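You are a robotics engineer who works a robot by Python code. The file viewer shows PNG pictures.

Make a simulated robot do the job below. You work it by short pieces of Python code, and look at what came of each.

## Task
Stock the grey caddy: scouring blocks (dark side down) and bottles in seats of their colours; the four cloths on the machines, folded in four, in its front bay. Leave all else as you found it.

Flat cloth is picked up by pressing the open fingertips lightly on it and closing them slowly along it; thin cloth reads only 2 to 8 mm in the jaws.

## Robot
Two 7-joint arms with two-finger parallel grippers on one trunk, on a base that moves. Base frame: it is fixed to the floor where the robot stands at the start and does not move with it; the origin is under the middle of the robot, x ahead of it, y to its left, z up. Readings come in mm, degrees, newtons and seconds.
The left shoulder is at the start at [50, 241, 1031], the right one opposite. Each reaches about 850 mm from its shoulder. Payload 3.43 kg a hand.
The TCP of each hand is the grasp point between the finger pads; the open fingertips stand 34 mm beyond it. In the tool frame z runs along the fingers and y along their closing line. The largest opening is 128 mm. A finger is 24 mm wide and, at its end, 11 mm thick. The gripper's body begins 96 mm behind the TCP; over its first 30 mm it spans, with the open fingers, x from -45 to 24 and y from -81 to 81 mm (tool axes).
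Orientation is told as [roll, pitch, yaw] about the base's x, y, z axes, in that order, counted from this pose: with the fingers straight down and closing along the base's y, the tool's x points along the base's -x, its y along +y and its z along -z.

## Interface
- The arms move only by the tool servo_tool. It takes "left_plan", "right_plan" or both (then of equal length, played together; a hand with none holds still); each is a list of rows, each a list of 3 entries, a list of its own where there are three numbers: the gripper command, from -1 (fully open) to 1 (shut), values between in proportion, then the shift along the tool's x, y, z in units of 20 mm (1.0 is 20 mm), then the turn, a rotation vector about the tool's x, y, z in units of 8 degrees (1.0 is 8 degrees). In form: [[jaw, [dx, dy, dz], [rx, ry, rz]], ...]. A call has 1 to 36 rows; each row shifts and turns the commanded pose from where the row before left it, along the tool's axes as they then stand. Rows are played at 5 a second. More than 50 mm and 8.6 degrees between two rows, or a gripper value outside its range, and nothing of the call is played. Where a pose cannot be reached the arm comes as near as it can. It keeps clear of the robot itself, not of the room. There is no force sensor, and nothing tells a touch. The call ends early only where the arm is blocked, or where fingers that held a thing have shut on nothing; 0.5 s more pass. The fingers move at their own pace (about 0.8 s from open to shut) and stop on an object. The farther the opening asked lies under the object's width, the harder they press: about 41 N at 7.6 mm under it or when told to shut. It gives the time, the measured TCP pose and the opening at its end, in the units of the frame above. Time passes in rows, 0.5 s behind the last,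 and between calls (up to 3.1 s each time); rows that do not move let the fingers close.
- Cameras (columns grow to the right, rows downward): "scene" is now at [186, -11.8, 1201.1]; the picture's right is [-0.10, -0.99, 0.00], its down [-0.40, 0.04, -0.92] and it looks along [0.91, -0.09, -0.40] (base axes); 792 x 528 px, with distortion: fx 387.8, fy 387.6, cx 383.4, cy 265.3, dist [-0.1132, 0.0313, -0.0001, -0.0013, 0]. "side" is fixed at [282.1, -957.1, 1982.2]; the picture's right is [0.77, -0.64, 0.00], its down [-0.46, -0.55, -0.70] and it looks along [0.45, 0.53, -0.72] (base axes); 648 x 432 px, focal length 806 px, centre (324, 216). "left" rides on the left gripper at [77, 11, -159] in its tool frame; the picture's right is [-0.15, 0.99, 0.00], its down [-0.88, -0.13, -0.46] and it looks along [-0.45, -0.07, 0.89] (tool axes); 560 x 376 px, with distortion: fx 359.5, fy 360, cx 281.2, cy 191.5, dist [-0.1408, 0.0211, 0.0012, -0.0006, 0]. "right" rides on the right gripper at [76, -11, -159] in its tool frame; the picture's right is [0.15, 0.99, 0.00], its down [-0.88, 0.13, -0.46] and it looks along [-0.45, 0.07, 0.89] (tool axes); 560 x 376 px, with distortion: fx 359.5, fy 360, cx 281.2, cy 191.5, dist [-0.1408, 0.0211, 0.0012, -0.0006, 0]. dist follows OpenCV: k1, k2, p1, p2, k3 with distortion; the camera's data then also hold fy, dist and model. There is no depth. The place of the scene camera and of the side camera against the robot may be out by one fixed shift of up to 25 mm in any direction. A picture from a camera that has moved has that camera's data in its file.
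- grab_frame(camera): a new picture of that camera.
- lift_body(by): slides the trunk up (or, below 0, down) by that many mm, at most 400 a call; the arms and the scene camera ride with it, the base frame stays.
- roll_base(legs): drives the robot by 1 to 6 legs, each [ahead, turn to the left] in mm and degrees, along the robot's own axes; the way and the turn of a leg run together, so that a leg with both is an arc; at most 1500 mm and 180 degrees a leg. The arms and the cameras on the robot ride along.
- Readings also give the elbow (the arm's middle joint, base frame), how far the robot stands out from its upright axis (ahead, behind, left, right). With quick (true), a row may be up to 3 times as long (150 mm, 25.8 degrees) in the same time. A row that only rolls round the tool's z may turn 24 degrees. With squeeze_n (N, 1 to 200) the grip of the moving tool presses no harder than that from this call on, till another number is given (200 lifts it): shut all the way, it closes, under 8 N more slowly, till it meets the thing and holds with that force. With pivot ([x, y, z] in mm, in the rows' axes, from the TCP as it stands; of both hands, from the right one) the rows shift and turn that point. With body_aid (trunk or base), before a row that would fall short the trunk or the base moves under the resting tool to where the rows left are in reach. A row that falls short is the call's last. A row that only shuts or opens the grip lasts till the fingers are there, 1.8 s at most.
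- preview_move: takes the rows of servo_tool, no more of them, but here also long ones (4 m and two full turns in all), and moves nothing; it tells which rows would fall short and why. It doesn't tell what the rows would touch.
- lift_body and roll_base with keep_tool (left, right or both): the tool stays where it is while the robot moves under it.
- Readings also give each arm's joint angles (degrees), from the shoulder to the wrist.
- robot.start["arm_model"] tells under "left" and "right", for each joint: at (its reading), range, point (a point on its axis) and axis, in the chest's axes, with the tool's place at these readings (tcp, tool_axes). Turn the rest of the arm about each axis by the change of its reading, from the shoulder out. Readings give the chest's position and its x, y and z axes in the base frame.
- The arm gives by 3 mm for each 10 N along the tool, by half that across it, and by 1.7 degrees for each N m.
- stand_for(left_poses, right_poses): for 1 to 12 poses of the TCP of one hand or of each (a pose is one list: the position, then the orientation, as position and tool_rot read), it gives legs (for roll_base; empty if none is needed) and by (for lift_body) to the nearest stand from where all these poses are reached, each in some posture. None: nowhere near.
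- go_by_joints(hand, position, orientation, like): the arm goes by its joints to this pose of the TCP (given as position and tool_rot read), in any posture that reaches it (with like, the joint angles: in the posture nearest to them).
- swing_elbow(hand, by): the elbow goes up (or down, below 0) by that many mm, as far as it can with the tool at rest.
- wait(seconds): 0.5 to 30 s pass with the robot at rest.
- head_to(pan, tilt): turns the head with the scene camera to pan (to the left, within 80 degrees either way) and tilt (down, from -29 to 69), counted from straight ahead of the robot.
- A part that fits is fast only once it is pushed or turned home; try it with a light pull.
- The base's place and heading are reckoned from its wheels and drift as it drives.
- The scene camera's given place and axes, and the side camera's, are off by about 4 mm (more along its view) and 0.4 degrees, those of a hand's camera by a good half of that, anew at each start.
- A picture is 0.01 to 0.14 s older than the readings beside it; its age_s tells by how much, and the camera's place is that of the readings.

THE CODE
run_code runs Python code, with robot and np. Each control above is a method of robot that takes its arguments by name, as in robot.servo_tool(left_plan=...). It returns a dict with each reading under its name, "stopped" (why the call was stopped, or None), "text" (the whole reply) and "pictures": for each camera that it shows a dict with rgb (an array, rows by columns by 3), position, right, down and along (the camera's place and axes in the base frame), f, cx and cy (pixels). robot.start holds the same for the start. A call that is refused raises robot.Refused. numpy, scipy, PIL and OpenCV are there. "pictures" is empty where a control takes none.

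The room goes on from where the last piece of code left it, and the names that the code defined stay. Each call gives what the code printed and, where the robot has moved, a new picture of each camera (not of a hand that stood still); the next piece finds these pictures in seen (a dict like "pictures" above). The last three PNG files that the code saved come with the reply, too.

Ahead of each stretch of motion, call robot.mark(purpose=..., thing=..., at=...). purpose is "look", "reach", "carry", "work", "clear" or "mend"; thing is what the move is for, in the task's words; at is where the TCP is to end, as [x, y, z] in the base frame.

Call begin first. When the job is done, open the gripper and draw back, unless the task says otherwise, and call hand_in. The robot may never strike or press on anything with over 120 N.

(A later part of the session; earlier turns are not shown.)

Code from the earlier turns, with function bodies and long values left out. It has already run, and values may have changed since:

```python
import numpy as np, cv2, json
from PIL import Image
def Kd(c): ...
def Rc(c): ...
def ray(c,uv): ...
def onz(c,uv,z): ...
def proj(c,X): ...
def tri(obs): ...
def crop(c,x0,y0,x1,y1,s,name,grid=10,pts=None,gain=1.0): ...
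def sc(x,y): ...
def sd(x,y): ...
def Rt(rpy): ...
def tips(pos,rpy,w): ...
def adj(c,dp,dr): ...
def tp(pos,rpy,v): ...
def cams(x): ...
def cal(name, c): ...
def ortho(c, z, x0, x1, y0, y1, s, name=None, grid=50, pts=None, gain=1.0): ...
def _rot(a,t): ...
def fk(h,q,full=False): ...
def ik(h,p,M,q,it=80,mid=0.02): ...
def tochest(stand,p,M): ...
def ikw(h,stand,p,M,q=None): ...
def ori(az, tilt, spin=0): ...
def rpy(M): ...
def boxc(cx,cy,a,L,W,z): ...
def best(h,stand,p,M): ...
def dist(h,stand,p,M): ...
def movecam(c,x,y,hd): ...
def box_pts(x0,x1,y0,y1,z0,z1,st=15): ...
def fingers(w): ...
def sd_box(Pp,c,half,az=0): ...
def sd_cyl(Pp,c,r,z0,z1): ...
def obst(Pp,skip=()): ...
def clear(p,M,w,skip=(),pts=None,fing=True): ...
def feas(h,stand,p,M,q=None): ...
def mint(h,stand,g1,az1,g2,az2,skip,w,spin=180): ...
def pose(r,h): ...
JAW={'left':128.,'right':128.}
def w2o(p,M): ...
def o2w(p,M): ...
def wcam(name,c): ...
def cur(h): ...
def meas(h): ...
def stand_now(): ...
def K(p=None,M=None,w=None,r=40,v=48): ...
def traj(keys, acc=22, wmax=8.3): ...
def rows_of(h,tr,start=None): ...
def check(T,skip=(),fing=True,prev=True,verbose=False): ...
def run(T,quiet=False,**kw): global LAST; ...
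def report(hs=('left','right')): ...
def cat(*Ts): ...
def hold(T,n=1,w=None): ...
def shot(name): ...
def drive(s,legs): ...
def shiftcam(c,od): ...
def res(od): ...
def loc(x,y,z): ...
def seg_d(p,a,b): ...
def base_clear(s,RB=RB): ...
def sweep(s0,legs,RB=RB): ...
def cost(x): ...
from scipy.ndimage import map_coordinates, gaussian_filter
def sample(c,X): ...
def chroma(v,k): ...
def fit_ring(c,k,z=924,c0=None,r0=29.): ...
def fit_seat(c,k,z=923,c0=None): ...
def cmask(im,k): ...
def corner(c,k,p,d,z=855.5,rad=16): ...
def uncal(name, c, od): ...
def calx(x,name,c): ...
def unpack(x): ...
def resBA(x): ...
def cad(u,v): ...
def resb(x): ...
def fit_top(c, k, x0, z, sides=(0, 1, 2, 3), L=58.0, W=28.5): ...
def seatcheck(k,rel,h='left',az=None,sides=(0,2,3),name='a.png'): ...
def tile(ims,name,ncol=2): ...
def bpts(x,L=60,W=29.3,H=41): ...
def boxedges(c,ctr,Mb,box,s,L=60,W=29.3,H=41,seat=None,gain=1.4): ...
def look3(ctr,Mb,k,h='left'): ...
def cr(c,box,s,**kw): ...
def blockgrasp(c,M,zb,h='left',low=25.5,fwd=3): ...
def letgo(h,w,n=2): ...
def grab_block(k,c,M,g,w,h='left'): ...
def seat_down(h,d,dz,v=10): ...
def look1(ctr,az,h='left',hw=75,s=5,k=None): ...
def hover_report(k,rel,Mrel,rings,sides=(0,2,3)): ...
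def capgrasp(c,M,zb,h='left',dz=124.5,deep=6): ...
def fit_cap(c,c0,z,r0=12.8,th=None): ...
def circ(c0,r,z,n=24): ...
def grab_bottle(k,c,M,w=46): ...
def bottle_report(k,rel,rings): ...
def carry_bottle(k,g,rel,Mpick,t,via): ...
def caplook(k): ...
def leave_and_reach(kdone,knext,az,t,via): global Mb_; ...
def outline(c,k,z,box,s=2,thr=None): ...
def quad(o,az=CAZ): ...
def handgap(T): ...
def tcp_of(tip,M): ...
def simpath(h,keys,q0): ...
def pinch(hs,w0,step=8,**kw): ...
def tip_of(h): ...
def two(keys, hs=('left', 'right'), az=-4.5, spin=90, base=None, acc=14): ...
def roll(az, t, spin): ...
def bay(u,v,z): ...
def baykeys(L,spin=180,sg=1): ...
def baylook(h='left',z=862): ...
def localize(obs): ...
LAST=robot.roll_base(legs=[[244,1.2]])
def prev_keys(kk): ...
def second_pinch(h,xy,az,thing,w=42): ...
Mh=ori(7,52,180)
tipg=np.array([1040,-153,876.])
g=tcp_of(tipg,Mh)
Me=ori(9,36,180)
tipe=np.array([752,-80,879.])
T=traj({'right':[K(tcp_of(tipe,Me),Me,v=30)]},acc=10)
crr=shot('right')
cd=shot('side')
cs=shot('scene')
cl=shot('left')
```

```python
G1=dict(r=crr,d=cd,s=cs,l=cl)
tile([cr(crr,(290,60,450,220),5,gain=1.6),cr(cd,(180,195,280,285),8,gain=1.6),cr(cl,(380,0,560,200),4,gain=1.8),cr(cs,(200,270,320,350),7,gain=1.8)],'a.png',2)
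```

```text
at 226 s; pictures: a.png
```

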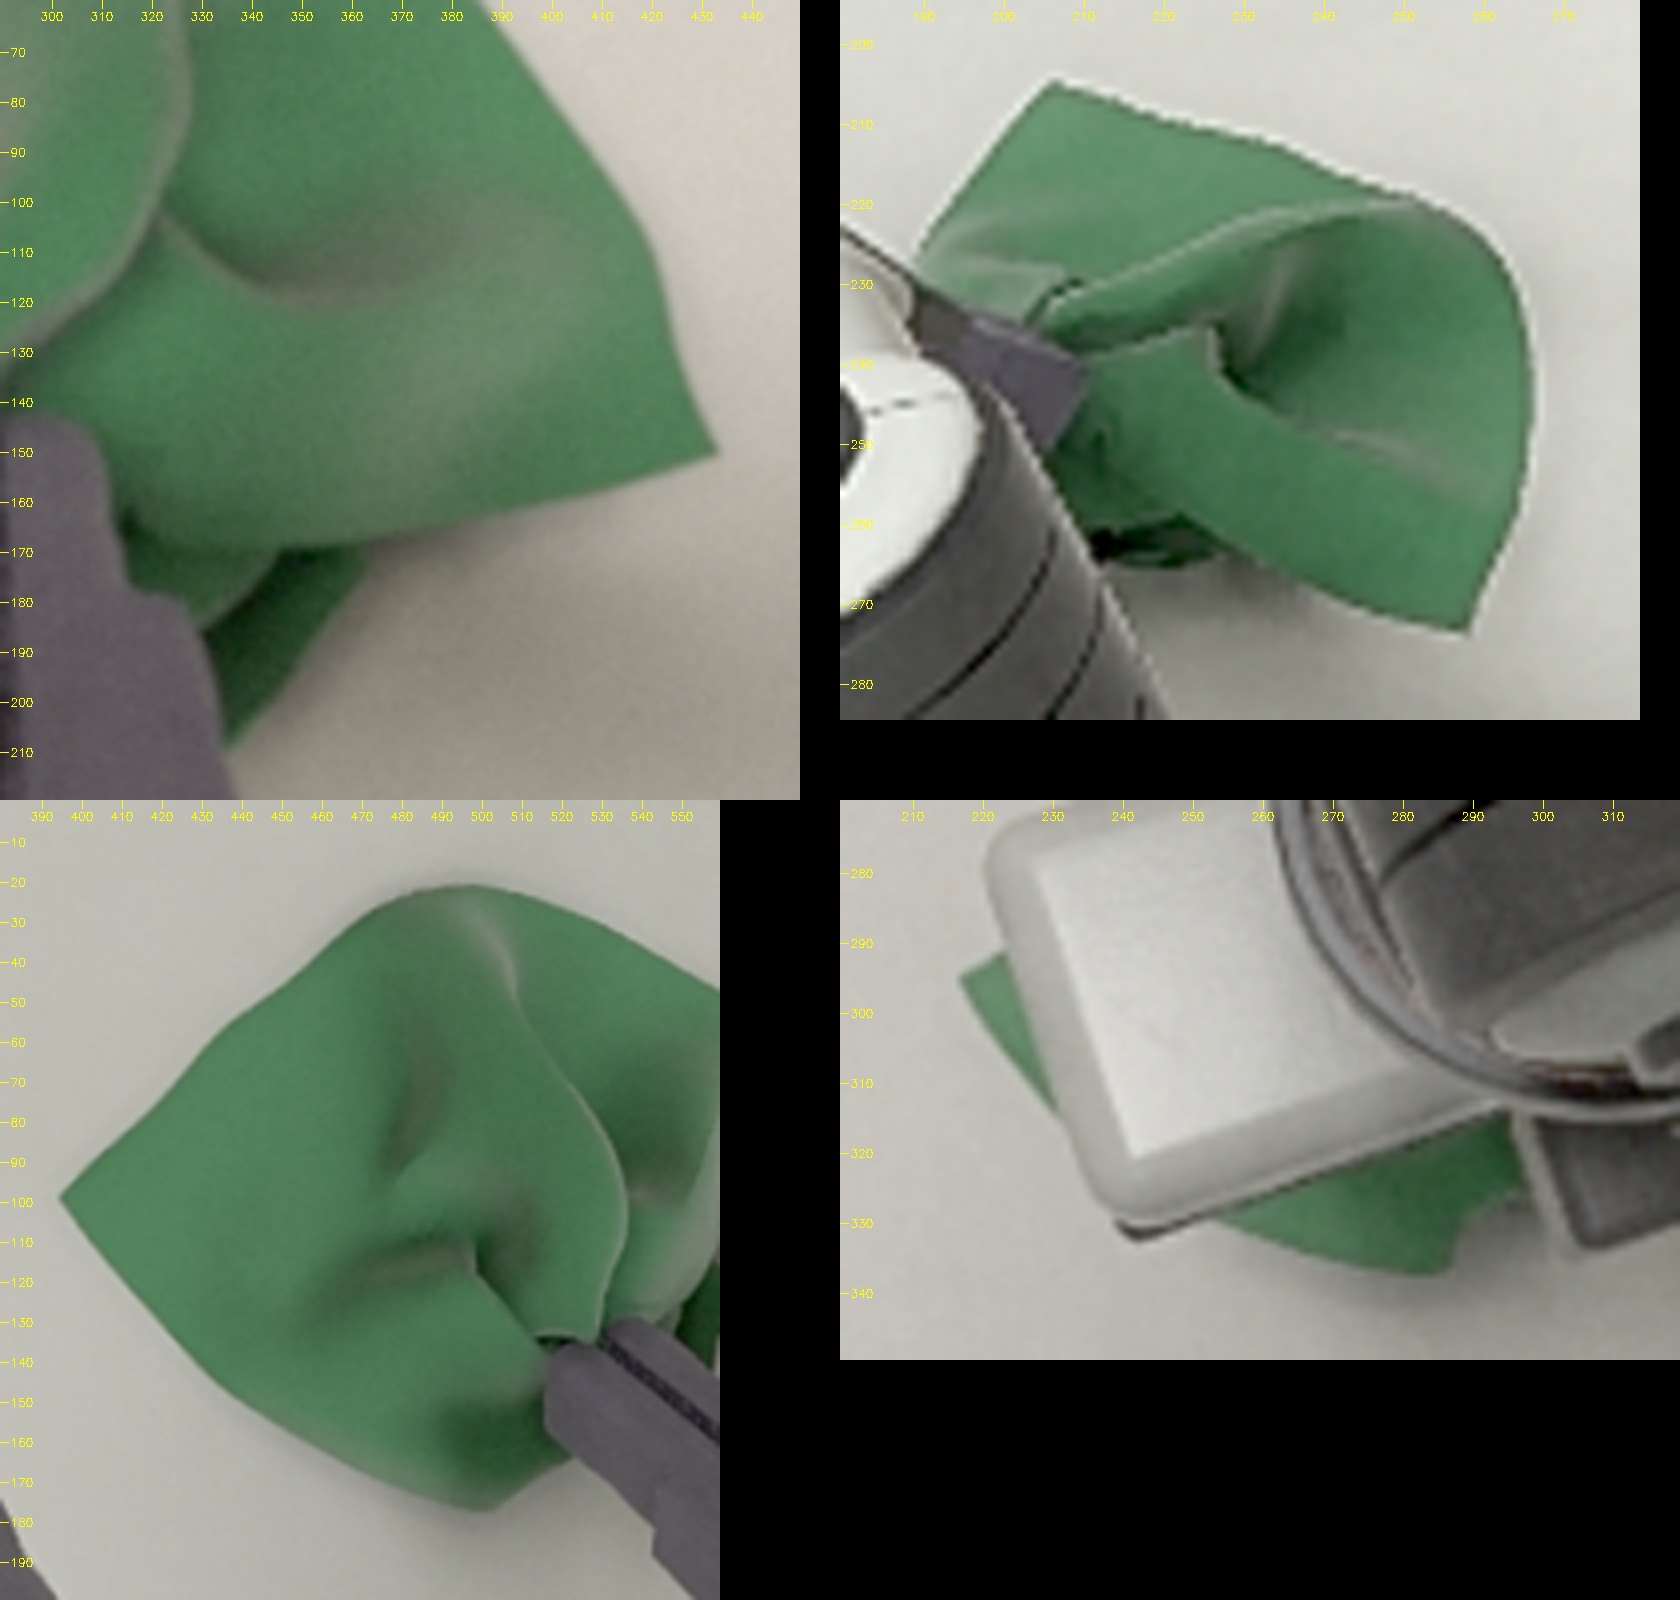

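```python
print(tri([(crr,(433.3,150)),(cd,(258.3,273.7))]))
print(tri([(cd,(206.3,204.5)),(cl,(394.3,98.5)),(cs,(216.5,294.7))]))
def edgepts(c,col='green',box=None):
    m=gaussian_filter(cmask(c['rgb'],col),.6)
    m=cv2.resize(m.astype(np.float32),None,fx=4,fy=4,interpolation=cv2.INTER_CUBIC)
    if box is not None:
        mm=np.zeros_like(m);mm[box[1]*4:box[3]*4,box[0]*4:box[2]*4]=1;m=m*mm
    thr=.45*np.percentile(m[m>.1],50)
    cs_,_=cv2.findContours((m>thr).astype(np.uint8),cv2.RETR_EXTERNAL,cv2.CHAIN_APPROX_NONE);cn=max(cs_,key=cv2.contourArea)[:,0,:]
    return (cn+.5)/4-.5
from scipy.spatial import cKDTree
def lift_edge(c,uv,c2,E2,zs=np.arange(852,915,1.)):
    t=cKDTree(E2);Ps=np.array([onz(c,uv,z) for z in zs]);d=t.query(np.array([proj(c2,p) for p in Ps]))[0]
    i=[j for j in range(len(zs)) if d[j]<.6 and d[j]<=d[max(j-1,0)] and d[j]<=d[min(j+1,len(zs)-1)]]
    return [Ps[j].round() for j in i]
Er,Ed,El=edgepts(crr),edgepts(cd,box=(180,195,280,285)),edgepts(cl)
for uv in Er[::60]:
    print(uv.round(),'side',lift_edge(crr,uv,cd,Ed),'left',lift_edge(crr,uv,cl,El))
```

```text
(array([ 797.9, -180. ,  852.9]), [array([ 0.1, -0.1]), array([-0.,  0.])])
(array([825.3,  26. , 851.6]), [array([-0.4,  0.1]), array([-0.1, -0.6]), array([ 0.1, -0.1])])
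[295.  14.] side [array([864., -60., 856.]), array([861., -60., 860.]), array([859., -61., 863.]), array([856., -61., 866.]), array([854., -61., 869.])] left []
[280.  16.] side [array([861., -50., 853.]), array([857., -51., 858.]), array([855., -51., 861.]), array([852., -51., 865.]), array([850., -52., 868.]), array([849., -52., 870.]), array([847., -52., 873.]), array([844., -53., 877.]), array([842., -53., 879.]), array([839., -54., 883.]), array([838., -54., 885.])] left []
[265.  17.] side [array([857., -40., 852.]), array([856., -40., 854.]), array([854., -41., 857.]), array([852., -41., 859.]), array([851., -41., 861.]), array([848., -42., 865.]), array([845., -43., 870.]), array([843., -43., 872.]), array([842., -43., 874.]), array([838., -44., 880.])] left []
[250.  17.] side [array([854., -30., 852.]), array([852., -30., 855.]), array([850., -31., 858.]), array([849., -31., 860.]), array([847., -32., 862.]), array([844., -33., 866.]), array([843., -33., 868.])] left []
[235.  19.] side [array([847., -21., 854.]), array([845., -21., 857.]), array([844., -22., 859.]), array([842., -23., 862.]), array([840., -23., 865.])] left []
[220.  22.] side [array([841., -12., 855.]), array([839., -12., 857.]), array([837., -14., 861.]), array([835., -14., 864.])] left []
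[205.  25.] side [array([836.,  -2., 854.]), array([835.,  -3., 856.]), array([833.,  -4., 859.]), array([831.,  -5., 862.]), array([827.,  -7., 868.]), array([826.,  -8., 871.])] left []
[190.  27.] side [array([832.,   8., 853.]), array([829.,   6., 858.]), array([827.,   5., 861.]), array([825.,   3., 864.]), array([823.,   2., 868.])] left []
[175.  29.] side [array([826.,  16., 855.]), array([825.,  15., 857.]), array([822.,  13., 862.]), array([820.,  12., 866.])] left []
[164.  37.] side [array([819.,  22., 853.])] left []
[164.  52.] side [array([808.,  18., 853.])] left []
[165.  67.] side [array([798.,  13., 853.])] left []
[167.  82.] side [array([788.,   8., 853.])] left []
[169.  97.] side [array([778.,   4., 852.])] left []
[172. 112.] side [] left []
[178. 127.] side [] left []
[185. 142.] side [] left []
[193. 157.] side [] left [array([733., -38., 907.])]
[202. 171.] side [] left [array([729., -42., 894.])]
[212. 186.] side [] left [array([729., -43., 853.]), array([729., -44., 856.]), array([726., -47., 878.])]
[225. 200.] side [] left [array([723., -53., 854.]), array([723., -54., 856.]), array([722., -54., 862.])]
[238. 203.] side [] left [array([723., -62., 861.])]
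[241. 188.] side [] left [array([730., -63., 877.])]
[246. 173.] side [] left [array([736., -63., 890.])]
[257. 164.] side [array([737., -69., 914.])] left [array([745., -67., 878.])]
[259. 149.] side [array([747., -67., 903.])] left [array([753., -66., 882.])]
[270. 137.] side [array([770., -69., 857.]), array([761., -70., 884.]), array([760., -70., 888.]), array([759., -70., 891.])] left [array([760., -70., 888.])]
[283. 145.] side [array([764., -79., 868.]), array([752., -78., 904.])] left [array([758., -78., 886.]), array([757., -78., 889.])]
[291. 142.] side [array([764., -82., 877.]), array([759., -82., 893.])] left [array([761., -82., 888.])]
[306. 145.] side [array([760., -90., 891.]), array([759., -90., 894.]), array([758., -90., 898.])] left [array([761., -91., 888.]), array([759., -90., 894.]), array([759., -90., 896.]), array([757., -90., 900.])]
[312. 160.] side [array([754., -96., 889.])] left [array([759., -98., 872.]), array([752., -95., 895.]), array([749., -94., 905.])]
[315. 175.] side [array([ 747., -100.,  888.])] left [array([ 756., -104.,  852.])]
[328. 183.] side [array([ 752., -113.,  857.]), array([ 751., -113.,  860.]), array([ 742., -107.,  896.])] left [array([ 748., -111.,  873.]), array([ 745., -109.,  884.])]
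[334. 198.] side [array([ 740., -116.,  872.]), array([ 739., -115.,  877.]), array([ 739., -115.,  879.]), array([ 738., -114.,  882.]), array([ 738., -114.,  885.]), array([ 737., -113.,  887.]), array([ 736., -113.,  891.]), array([ 735., -112.,  897.])] left []
[340. 205.] side [array([ 735., -118.,  886.]), array([ 734., -117.,  888.]), array([ 734., -117.,  890.]), array([ 734., -116.,  892.]), array([ 733., -116.,  896.]), array([ 732., -115.,  898.])] left [array([ 740., -124.,  859.])]
[351. 191.] side [array([ 750., -127.,  863.]), array([ 739., -116.,  909.])] left [array([ 750., -127.,  862.])]
[362. 176.] side [array([ 762., -132.,  861.])] left [array([ 764., -134.,  853.]), array([ 762., -133.,  859.])]
[371. 166.] side [array([ 772., -138.,  856.])] left []
[386. 163.] side [array([ 777., -148.,  855.])] left []
[401. 160.] side [array([ 783., -158.,  853.])] left []
[416. 156.] side [array([ 790., -169.,  852.])] left []
[431. 151.] side [array([ 797., -178.,  853.])] left []
[427. 136.] side [array([ 806., -173.,  854.])] left []
[423. 121.] side [array([ 815., -167.,  855.])] left []
[418. 106.] side [array([ 824., -161.,  856.])] left []
[408.  91.] side [array([ 834., -153.,  855.])] left [array([ 830., -151.,  861.])]
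[398.  76.] side [array([ 843., -143.,  854.])] left [array([ 836., -140.,  864.]), array([ 826., -135.,  880.])]
[386.  61.] side [array([ 852., -132.,  854.])] left [array([ 847., -131.,  861.]), array([ 822., -122.,  897.])]
[374.  47.] side [array([ 860., -121.,  854.])] left [array([ 857., -120.,  858.]), array([ 818., -109.,  912.])]
[359.  33.] side [array([ 867., -108.,  854.])] left [array([ 865., -108.,  856.])]
[344.  23.] side [array([872., -96., 853.]), array([842., -93., 891.]), array([826., -91., 913.])] left [array([871., -96., 854.])]
[335.  28.] side [] left []
[325.  20.] side [array([852., -81., 875.]), array([850., -81., 878.]), array([838., -81., 894.]), array([836., -81., 897.]), array([833., -81., 900.]), array([830., -80., 904.]), array([827., -80., 908.]), array([826., -80., 910.]), array([824., -80., 913.])] left []
[311.  20.] side [array([858., -72., 863.]), array([857., -72., 865.]), array([842., -73., 884.]), array([840., -73., 887.]), array([839., -73., 889.]), array([836., -73., 893.]), array([833., -73., 897.]), array([831., -73., 899.]), array([829., -73., 902.]), array([828., -73., 904.]), array([826., -73., 906.]), array([825., -73., 908.])] left []
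[299.  14.] side [array([863., -63., 858.]), array([862., -63., 860.]), array([860., -63., 862.]), array([859., -63., 864.]), array([857., -64., 867.])] left []
at 226 s; pictures: none, as the robot has not moved
```

```python
Mr=ori(-53,0,180);Pr=np.array([816.6,-149,887.])
p0,M0=cur('right')
T=cat(letgo('right',30,2))
JAW0=JAW['right'];JAW['right']=30
T2=traj({'right':[K(p0-22*M0[:,2]+[0,0,36],M0,w=40,r=30,v=30),K(Pr+[0,0,66],Mr,w=40,v=40)]},acc=16)
JAW['right']=JAW0
T=cat(T,T2);check(T)
print(feas('right',stand_now(),Pr,Mr,np.array(LAST['right_joint angles']))[:2])
```

```text
right 16 rows; clearance (19.9, 'table', 0) ik err 0.0 q end [100.   2. -98.  49. -78.  91.  92.] min elbow 49
every row is in reach
(np.True_, array([  94.5,    2.8, -102. ,   50.6,  -78.9,   83.8,   92.6]))
at 227 s; pictures: scene, side
```

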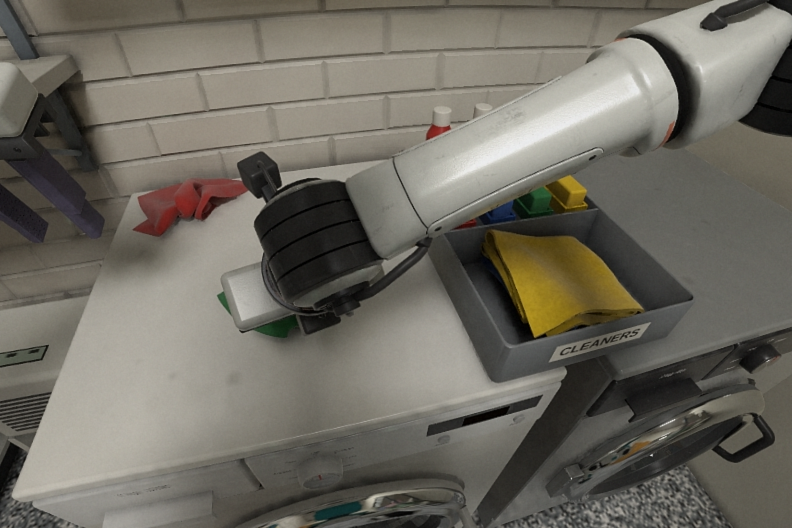

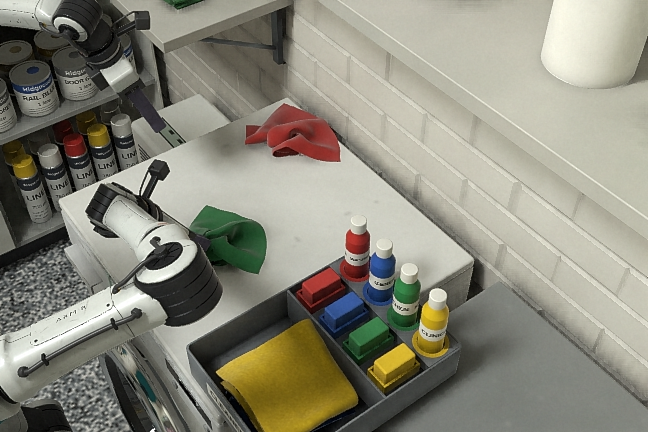

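```python
robot.mark(purpose='reach',thing='green cloth, far right corner',at=w2o(Pr,Mr)[0].tolist())
run(cat(letgo('right',30,1),T))
crr=shot('right');cd=shot('side');cs=shot('scene');cl=shot('left')
def fpts(p,M,w):
    return [(p+M@np.array([sx*12,sy*(w/2+e),34]))[:2] for sx in(-1,1) for sy in(-1,1) for e in(0,11)]
tile([ortho(c,854,680,900,-220,60,2.8,gain=1.5,pts=fpts(Pr,Mr,40)) for c in (crr,cd,cs,cl)],'a.png',2)
```

```text
right at [ 817.  -148.7  953.9] err [0.4 0.3 0.9] rot err [ 0.  -0.2  0. ] w 39.8 q [ 101.    2. -101.   49.  -75.   89.   92.] elbow [552.0, -317.0, 1187.0] chest z 1131.1 t 231.4
at 231 s; pictures: scene, right, side, a.png
```

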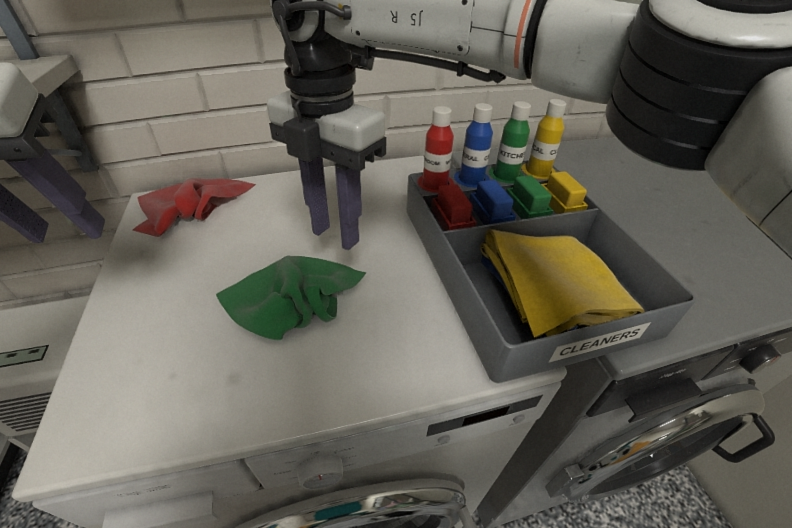

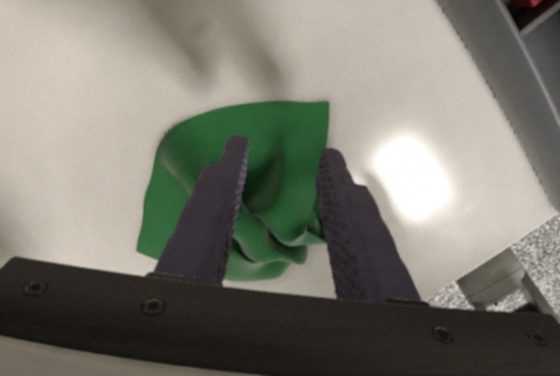

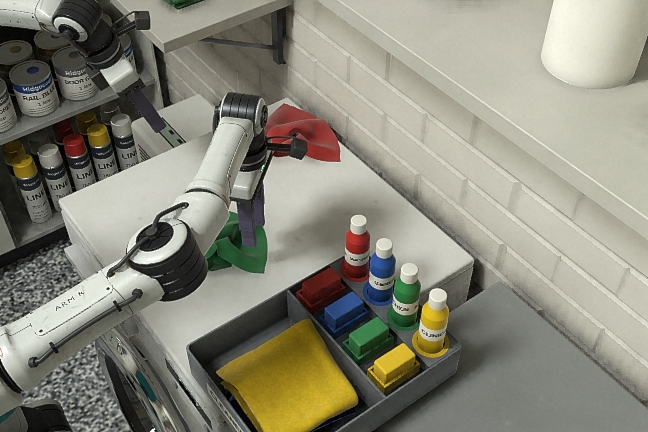

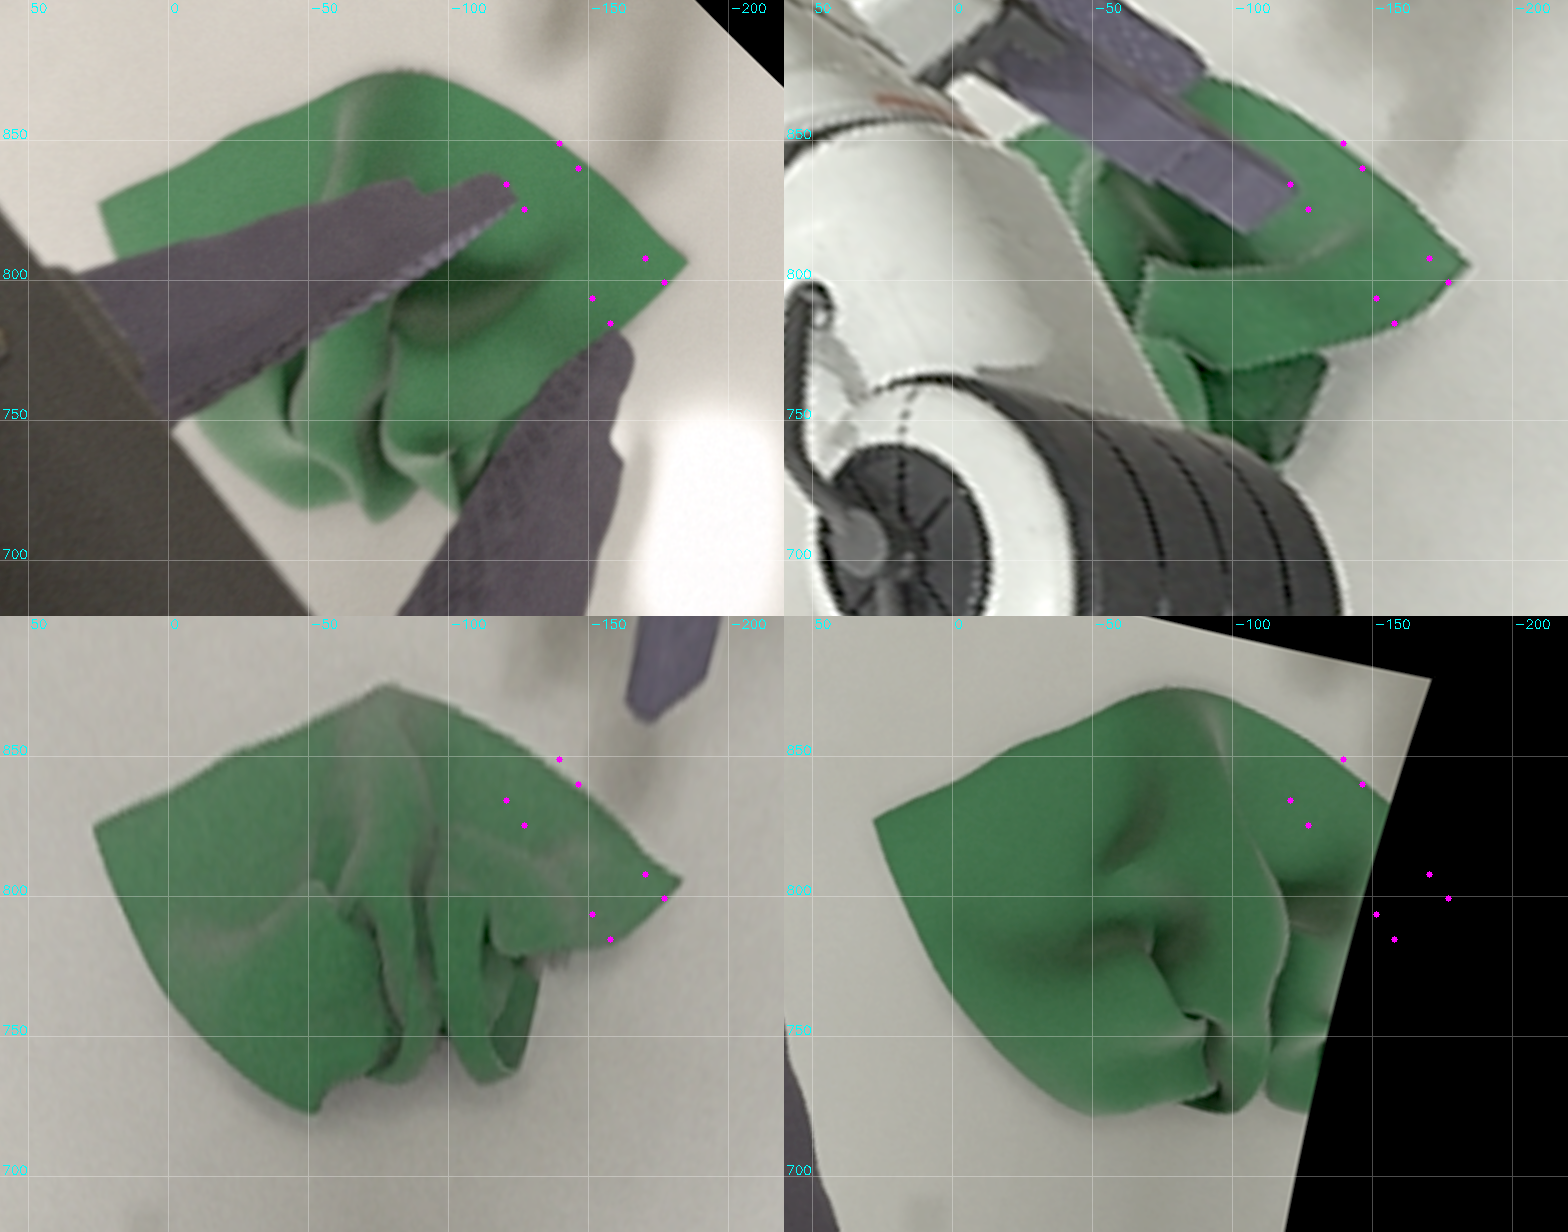

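```python
Mr=ori(-44,0,180);Pr=np.array([815.5,-153,887.])
T=traj({'right':[K(Pr+[0,0,18],Mr,w=40,r=12,v=30),K(Pr,Mr,w=40,v=10)]})
robot.mark(purpose='reach',thing='green cloth, far right corner',at=w2o(Pr,Mr)[0].tolist())
run(T)
e=(meas('right')[0]-cur('right')[0])[2];print(e)
if .8<e<5:
    pinch(('right',),40,step=7,squeeze_n=35)
crr=shot('right');cd=shot('side');cs=shot('scene');cl=shot('left')
tile([cr(crr,(160,60,400,260),3.5,gain=1.5),cr(cs,(200,200,400,360),4.4,gain=1.6)],'a.png',2)
```

```text
right at [ 815.7 -152.4  887.6] err [0.2 0.6 0.6] rot err [0.  0.  0.2] w 39.8 q [  95.    3. -103.   51.  -78.   83.   83.] elbow [556.0, -324.0, 1154.0] chest z 1131.1 t 232.6
0.6000000000000227
at 233 s; pictures: scene, right, side, a.png
```

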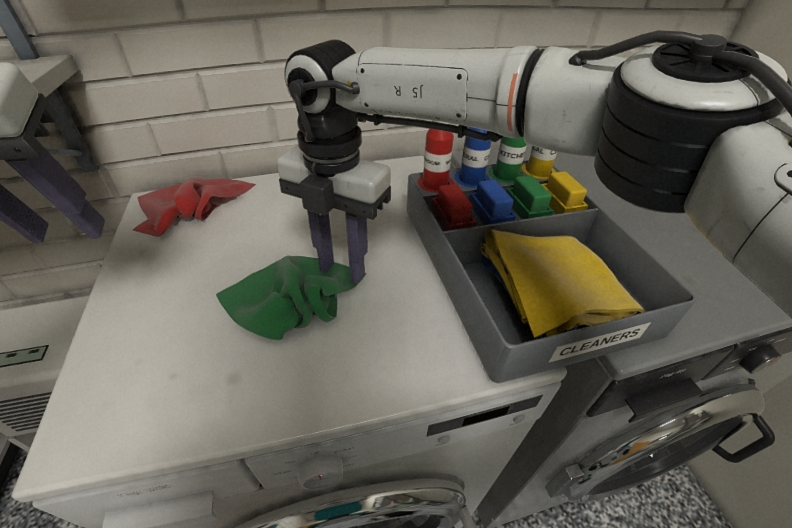

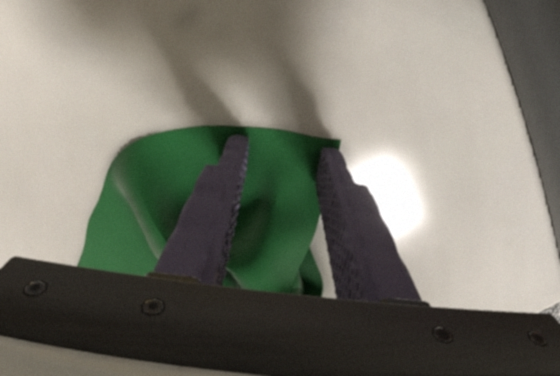

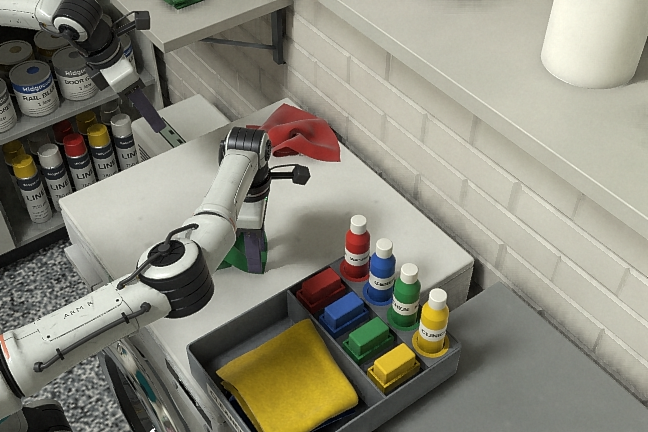

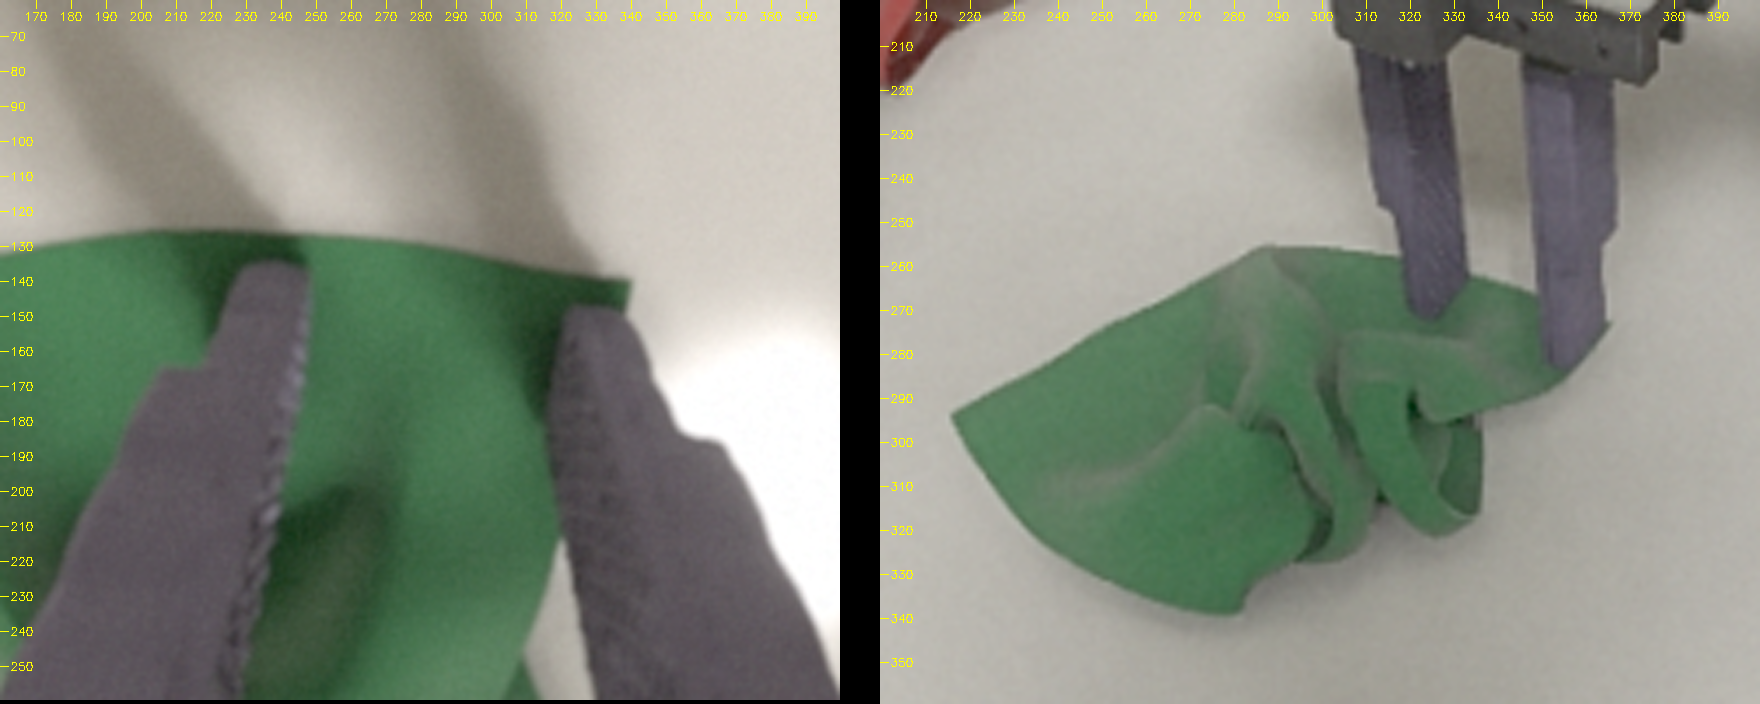

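```python
Pr[2]=885.0
run({'right':[(Pr,Mr,40)]})
e=(meas('right')[0]-cur('right')[0])[2];print(e)
if 1.1<e<5:
    pinch(('right',),40,step=7,squeeze_n=35)
crr=shot('right');cd=shot('side');cs=shot('scene');cl=shot('left')
tile([cr(crr,(160,60,400,260),3.5,gain=1.5),cr(cs,(200,200,400,360),4.4,gain=1.6)],'a.png',2)
```

```text
right at [ 815.7 -152.3  885.9] err [0.2 0.7 0.9] rot err [ 0.1 -0.1  0.2] w 39.5 q [  95.    3. -103.   52.  -78.   83.   84.] elbow [556.0, -324.0, 1153.0] chest z 1131.1 t 233.0
0.8999999999999773
at 233 s; pictures: scene, side, a.png
```

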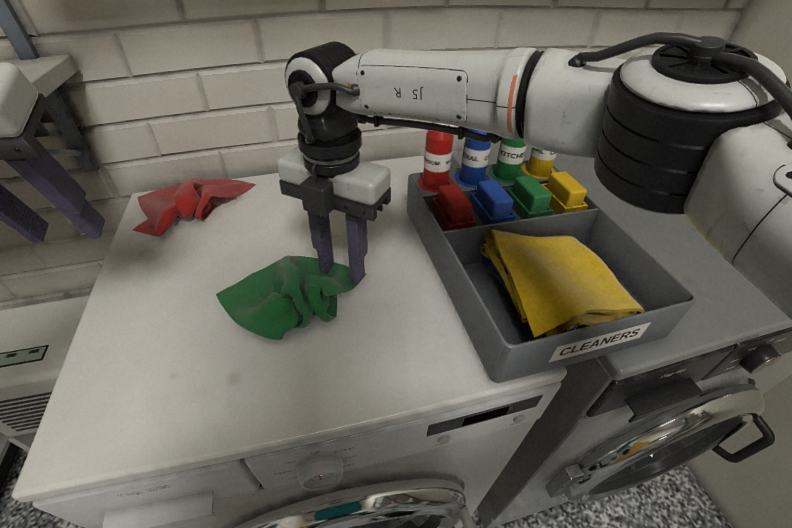

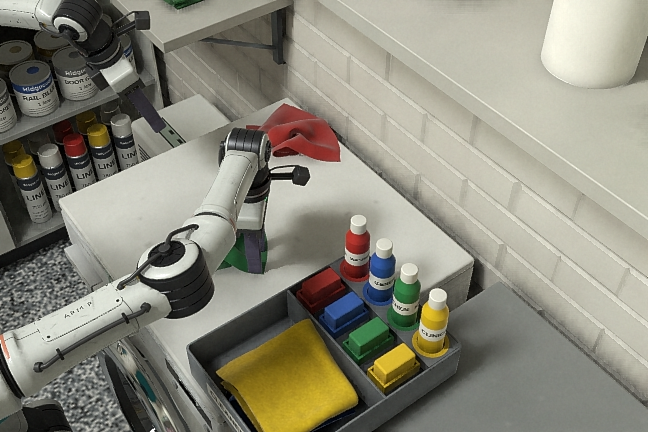

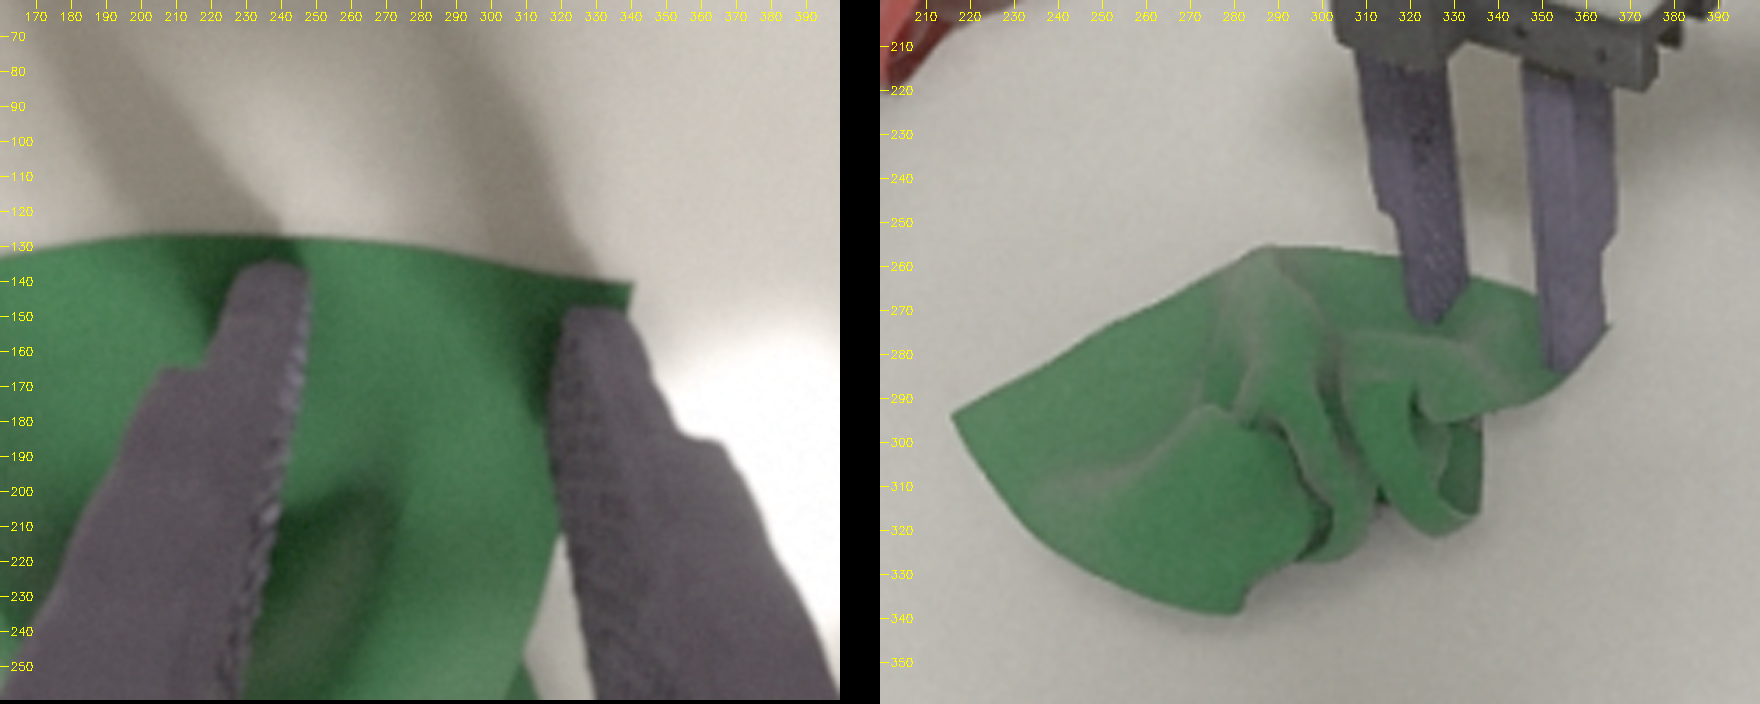

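```python
Pr[2]=883.8
run({'right':[(Pr,Mr,40)]})
e=(meas('right')[0]-cur('right')[0])[2];print(e)
if 1.1<e<5:
    pinch(('right',),40,step=7,squeeze_n=35)
crr=shot('right');cd=shot('side');cs=shot('scene');cl=shot('left')
tile([cr(crr,(160,60,400,260),3.5,gain=1.5),cr(cs,(200,200,400,360),4.4,gain=1.6)],'a.png',2)
```

```text
right at [ 815.6 -152.3  885.8] err [0.1 0.7 2. ] rot err [ 0.1 -0.1  0.2] w 39.5 q [  95.    3. -103.   52.  -78.   83.   84.] elbow [556.0, -324.0, 1153.0] chest z 1131.1 t 233.3
2.0
right at [ 815.9 -152.3  885.8] err [0.4 0.7 2. ] rot err [ 0.  -0.3  0.2] w 2.5 q [  95.    4. -103.   52.  -78.   83.   84.] elbow [556.0, -324.0, 1153.0] chest z 1131.1 t 235.7
at 236 s; pictures: scene, right, side, a.png
```

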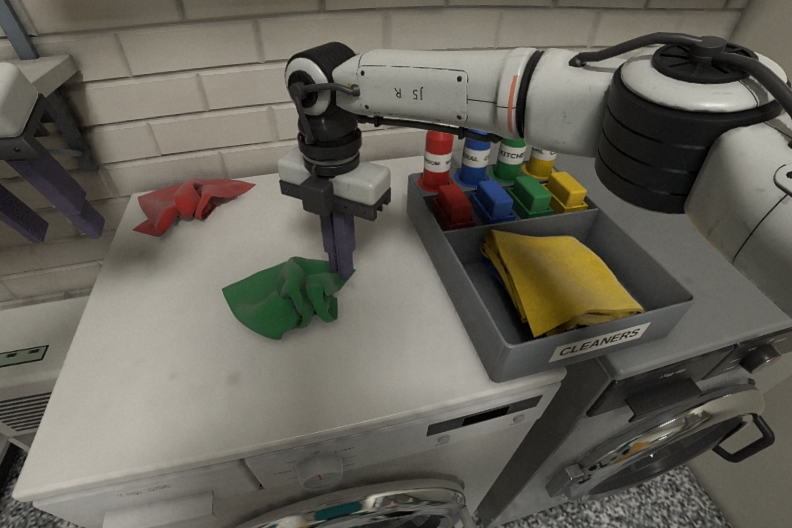

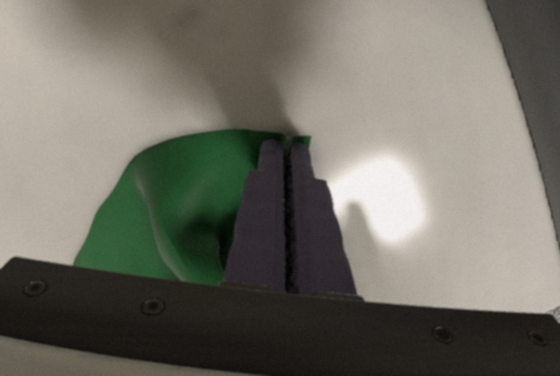

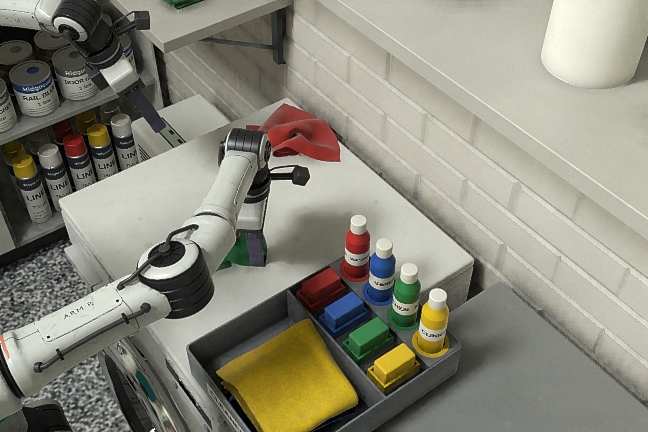

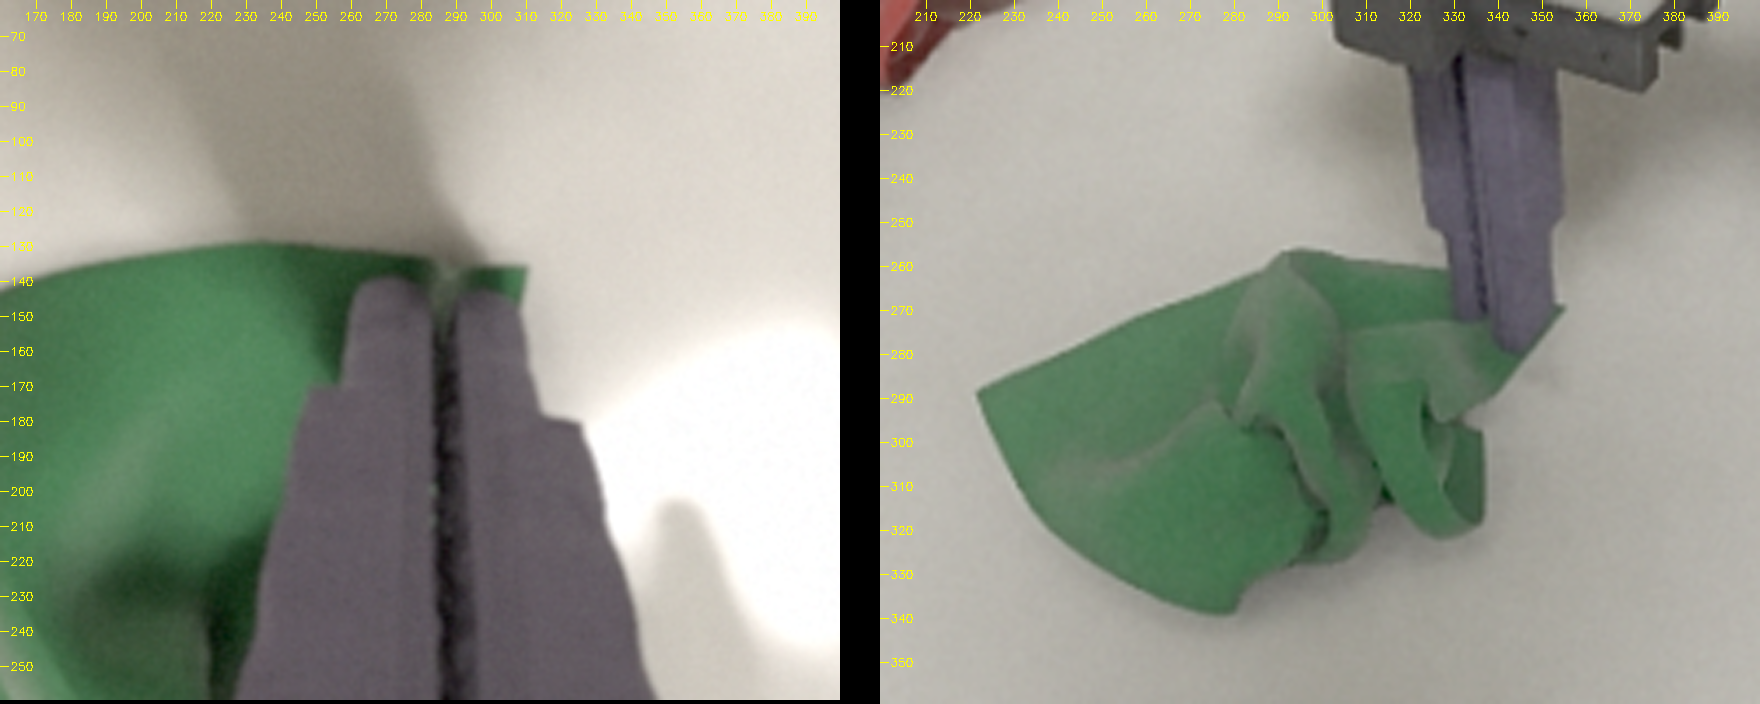

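```python
print(tri([(cl,proj(cl,[838,20,853])),(cs,(222,288.7))]), onz(cs,(222,288.7),852))
def o3(az,tilt,lean,spin):
    # tilt: fingers point ahead; lean>0: the wrist goes to the left
    return _rot([0,0,1],np.radians(az))@_rot([0,1,0],np.radians(-tilt))@_rot([1,0,0],np.radians(-lean))@_rot([0,0,1],np.radians(spin))@np.diag([-1.,1,-1])
Mr2=o3(-14,0,-12,180);tr2=np.array([812,-168,858.])
Ml=ori(18,0,90);Pl=np.array([812,-10,884.])
T=traj({'right':[K(tcp_of(tr2,Mr2),Mr2,v=40)],'left':[K(Pl+[0,10,60],Ml,w=40,v=40)]},acc=12)
check(T);print(handgap(T))
print(handgap({'right':[T['right'][-1]],'left':[(Pl,Ml,40)]}))
print(feas('left',stand_now(),Pl,Ml,np.array(LAST['left_joint angles']))[:2])
```

```text
(array([838.2,  19.2, 848.7]), [array([-0.3,  0.3]), array([ 0.2, -0.2])]) [834.4  18.6 852. ]
right 13 rows; clearance (-2.1, 'table', 0) ik err 0.0 q end [ 91.  17. -94.  64. -80.  77.  53.] min elbow 52
left 13 rows; clearance (58.0, 'table', 12) ik err 0.0 q end [101.  20. -99.  69. -78.  88. -16.] min elbow 69
every row is in reach
23.0
6.0
(np.True_, array([  95.7,   18.1, -102.1,   68.8,  -81.2,   82.4,  -15.3]))
at 236 s; pictures: scene, side
```

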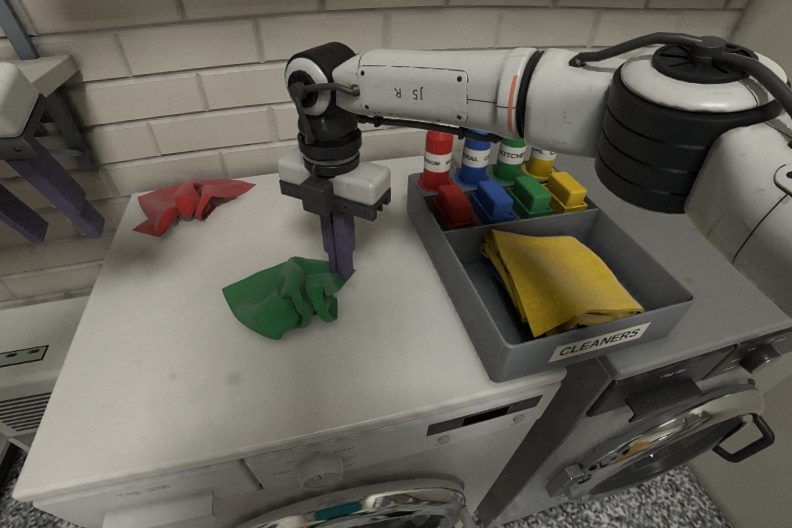

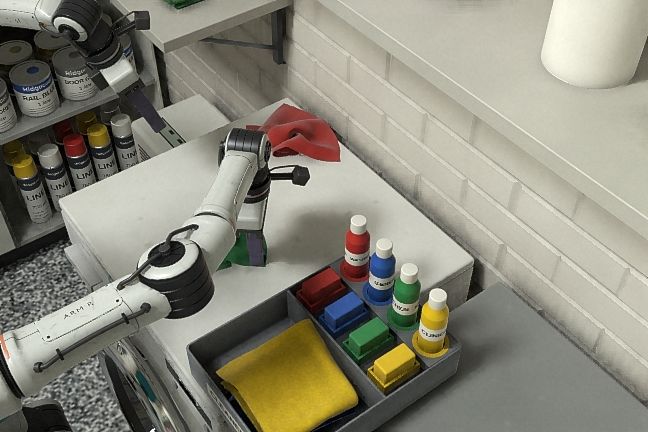

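```python
Pl=np.array([810,-14,884.])
for az in(-30,-14,0):
  for ti in(0,15):
    for le in(-18,-26,-32):
        M=o3(az,ti,le,180);p=tcp_of([812,-165,864.],M)
        ok,q,pts=feas('right',stand_now(),p,M,np.array(LAST['right_joint angles']))
        print(az,ti,le,ok,q.round(),clear(p,M,3,skip=('table',),pts=pts),[handgap({'right':[(p,M,3)],'left':[(Pl+[0,0,dz],Ml,40)]}) for dz in(0,30,60)])
```

```text
-30 0 -18 True [ 92.  24. -96.  75. -81.  69.  73.] (np.float64(36.3), 'blkred') [np.float64(7.0), np.float64(13.0), np.float64(22.0)]
-30 0 -26 True [ 90.  30. -94.  81. -82.  61.  72.] (np.float64(23.3), 'caddyL') [np.float64(26.0), np.float64(35.0), np.float64(48.0)]
-30 0 -32 True [ 87.  34. -92.  85. -82.  55.  70.] (np.float64(9.3), 'caddyL') [np.float64(41.0), np.float64(54.0), np.float64(66.0)]
-30 15 -18 True [  97.   26. -103.   91.  -99.   62.   90.] (np.float64(45.3), 'caddyL') [np.float64(8.0), np.float64(14.0), np.float64(21.0)]
-30 15 -26 True [  94.   32. -101.   96. -102.   54.   89.] (np.float64(24.3), 'caddyL') [np.float64(26.0), np.float64(36.0), np.float64(47.0)]
-30 15 -32 True [  92.   37. -100.   99. -104.   48.   87.] (np.float64(8.5), 'caddyL') [np.float64(42.0), np.float64(54.0), np.float64(65.0)]
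-14 0 -18 True [ 91.  21. -94.  68. -77.  73.  51.] (np.float64(26.3), 'blkred') [np.float64(12.0), np.float64(17.0), np.float64(26.0)]
-14 0 -26 True [ 88.  27. -91.  71. -74.  68.  48.] (np.float64(8.6), 'blkred') [np.float64(31.0), np.float64(40.0), np.float64(52.0)]
-14 0 -32 True [ 85.  30. -88.  73. -72.  64.  44.] (np.float64(-4.2), 'blkred') [np.float64(46.0), np.float64(58.0), np.float64(70.0)]
-14 15 -18 True [ 94.  28. -99.  88. -93.  61.  66.] (np.float64(33.5), 'caddyL') [np.float64(13.0), np.float64(17.0), np.float64(28.0)]
-14 15 -26 True [ 90.  34. -96.  90. -91.  54.  60.] (np.float64(14.1), 'caddyL') [np.float64(31.0), np.float64(40.0), np.float64(52.0)]
-14 15 -32 True [ 87.  37. -94.  91. -87.  49.  54.] (np.float64(4.3), 'caddyL') [np.float64(46.0), np.float64(58.0), np.float64(69.0)]
0 0 -18 True [ 90.  18. -93.  60. -74.  78.  33.] (np.float64(27.9), 'blkred') [np.float64(14.0), np.float64(19.0), np.float64(27.0)]
0 0 -26 True [ 87.  22. -89.  61. -70.  75.  28.] (np.float64(9.6), 'blkred') [np.float64(32.0), np.float64(41.0), np.float64(54.0)]
0 0 -32 True [ 84.  24. -86.  60. -66.  74.  24.] (np.float64(-2.5), 'blkred') [np.float64(48.0), np.float64(60.0), np.float64(71.0)]
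0 15 -18 True [ 92.  29. -96.  83. -86.  62.  45.] (np.float64(26.9), 'blkred') [np.float64(20.0), np.float64(23.0), np.float64(35.0)]
0 15 -26 True [ 87.  33. -92.  83. -81.  58.  36.] (np.float64(8.3), 'blkred') [np.float64(35.0), np.float64(44.0), np.float64(56.0)]
0 15 -32 True [ 84.  35. -89.  81. -75.  57.  29.] (np.float64(-2.7), 'blkred') [np.float64(50.0), np.float64(61.0), np.float64(72.0)]
at 236 s; pictures: none, as the robot has not moved
```

```python
Mr2=o3(-30,8,-27,180);tr2=np.array([812,-161,863.])
Ml=ori(18,0,90);Pl=np.array([810,-9,884.])
pr0,M0=cur('right')
Ma=o3(-40,2,-8,180)
T=traj({'right':[K(tcp_of([815,-154,859],Ma),Ma,v=40,r=30),K(tcp_of(tr2,Mr2),Mr2,v=40)],'left':[K([796,85,1003],ori(3,13,146),w=44,v=40,r=30),K(Pl+[0,4,48],Ml,w=40,v=40)]},acc=12)
check(T);print(handgap(T))
robot.mark(purpose='reach',thing='green cloth, far left corner',at=w2o(Pl,Ml)[0].tolist())
if handgap(T)>20: run(T)
crr=shot('right');cd=shot('side');cs=shot('scene');cl=shot('left')
tile([ortho(c,853,700,900,-200,70,2.8,gain=1.5,pts=fpts(Pl,Ml,40)) for c in (cl,cs,crr,cd)],'a.png',2)
```

```text
right 13 rows; clearance (-1.7, 'table', 0) ik err 0.0 q end [ 89.  32. -94.  90. -94.  58.  80.] min elbow 53
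left 13 rows; clearance (46.0, 'table', 12) ik err 0.0 q end [ 100.   19. -100.   70.  -79.   87.  -15.] min elbow 70
every row is in reach
51.0
right at [ 800.9 -171.5  893.9] err [0.3 0.8 0.9] rot err [ 0.2 -0.  -0.2] w 2.5 q [  94.   32. -101.   90.  -90.   53.   81.] elbow [502.0, -464.0, 1147.0] chest z 1130.9 t 238.8
left at [810.   -4.8 932.1] err [0.  0.2 0.1] rot err [ 0.1 -0.2 -0.1] w 39.5 q [ 100.   19. -100.   70.  -79.   87.  -15.] elbow [614.0, 239.0, 1178.0] chest z 1130.9 t 238.8
at 239 s; pictures: scene, right, left, side, a.png
```

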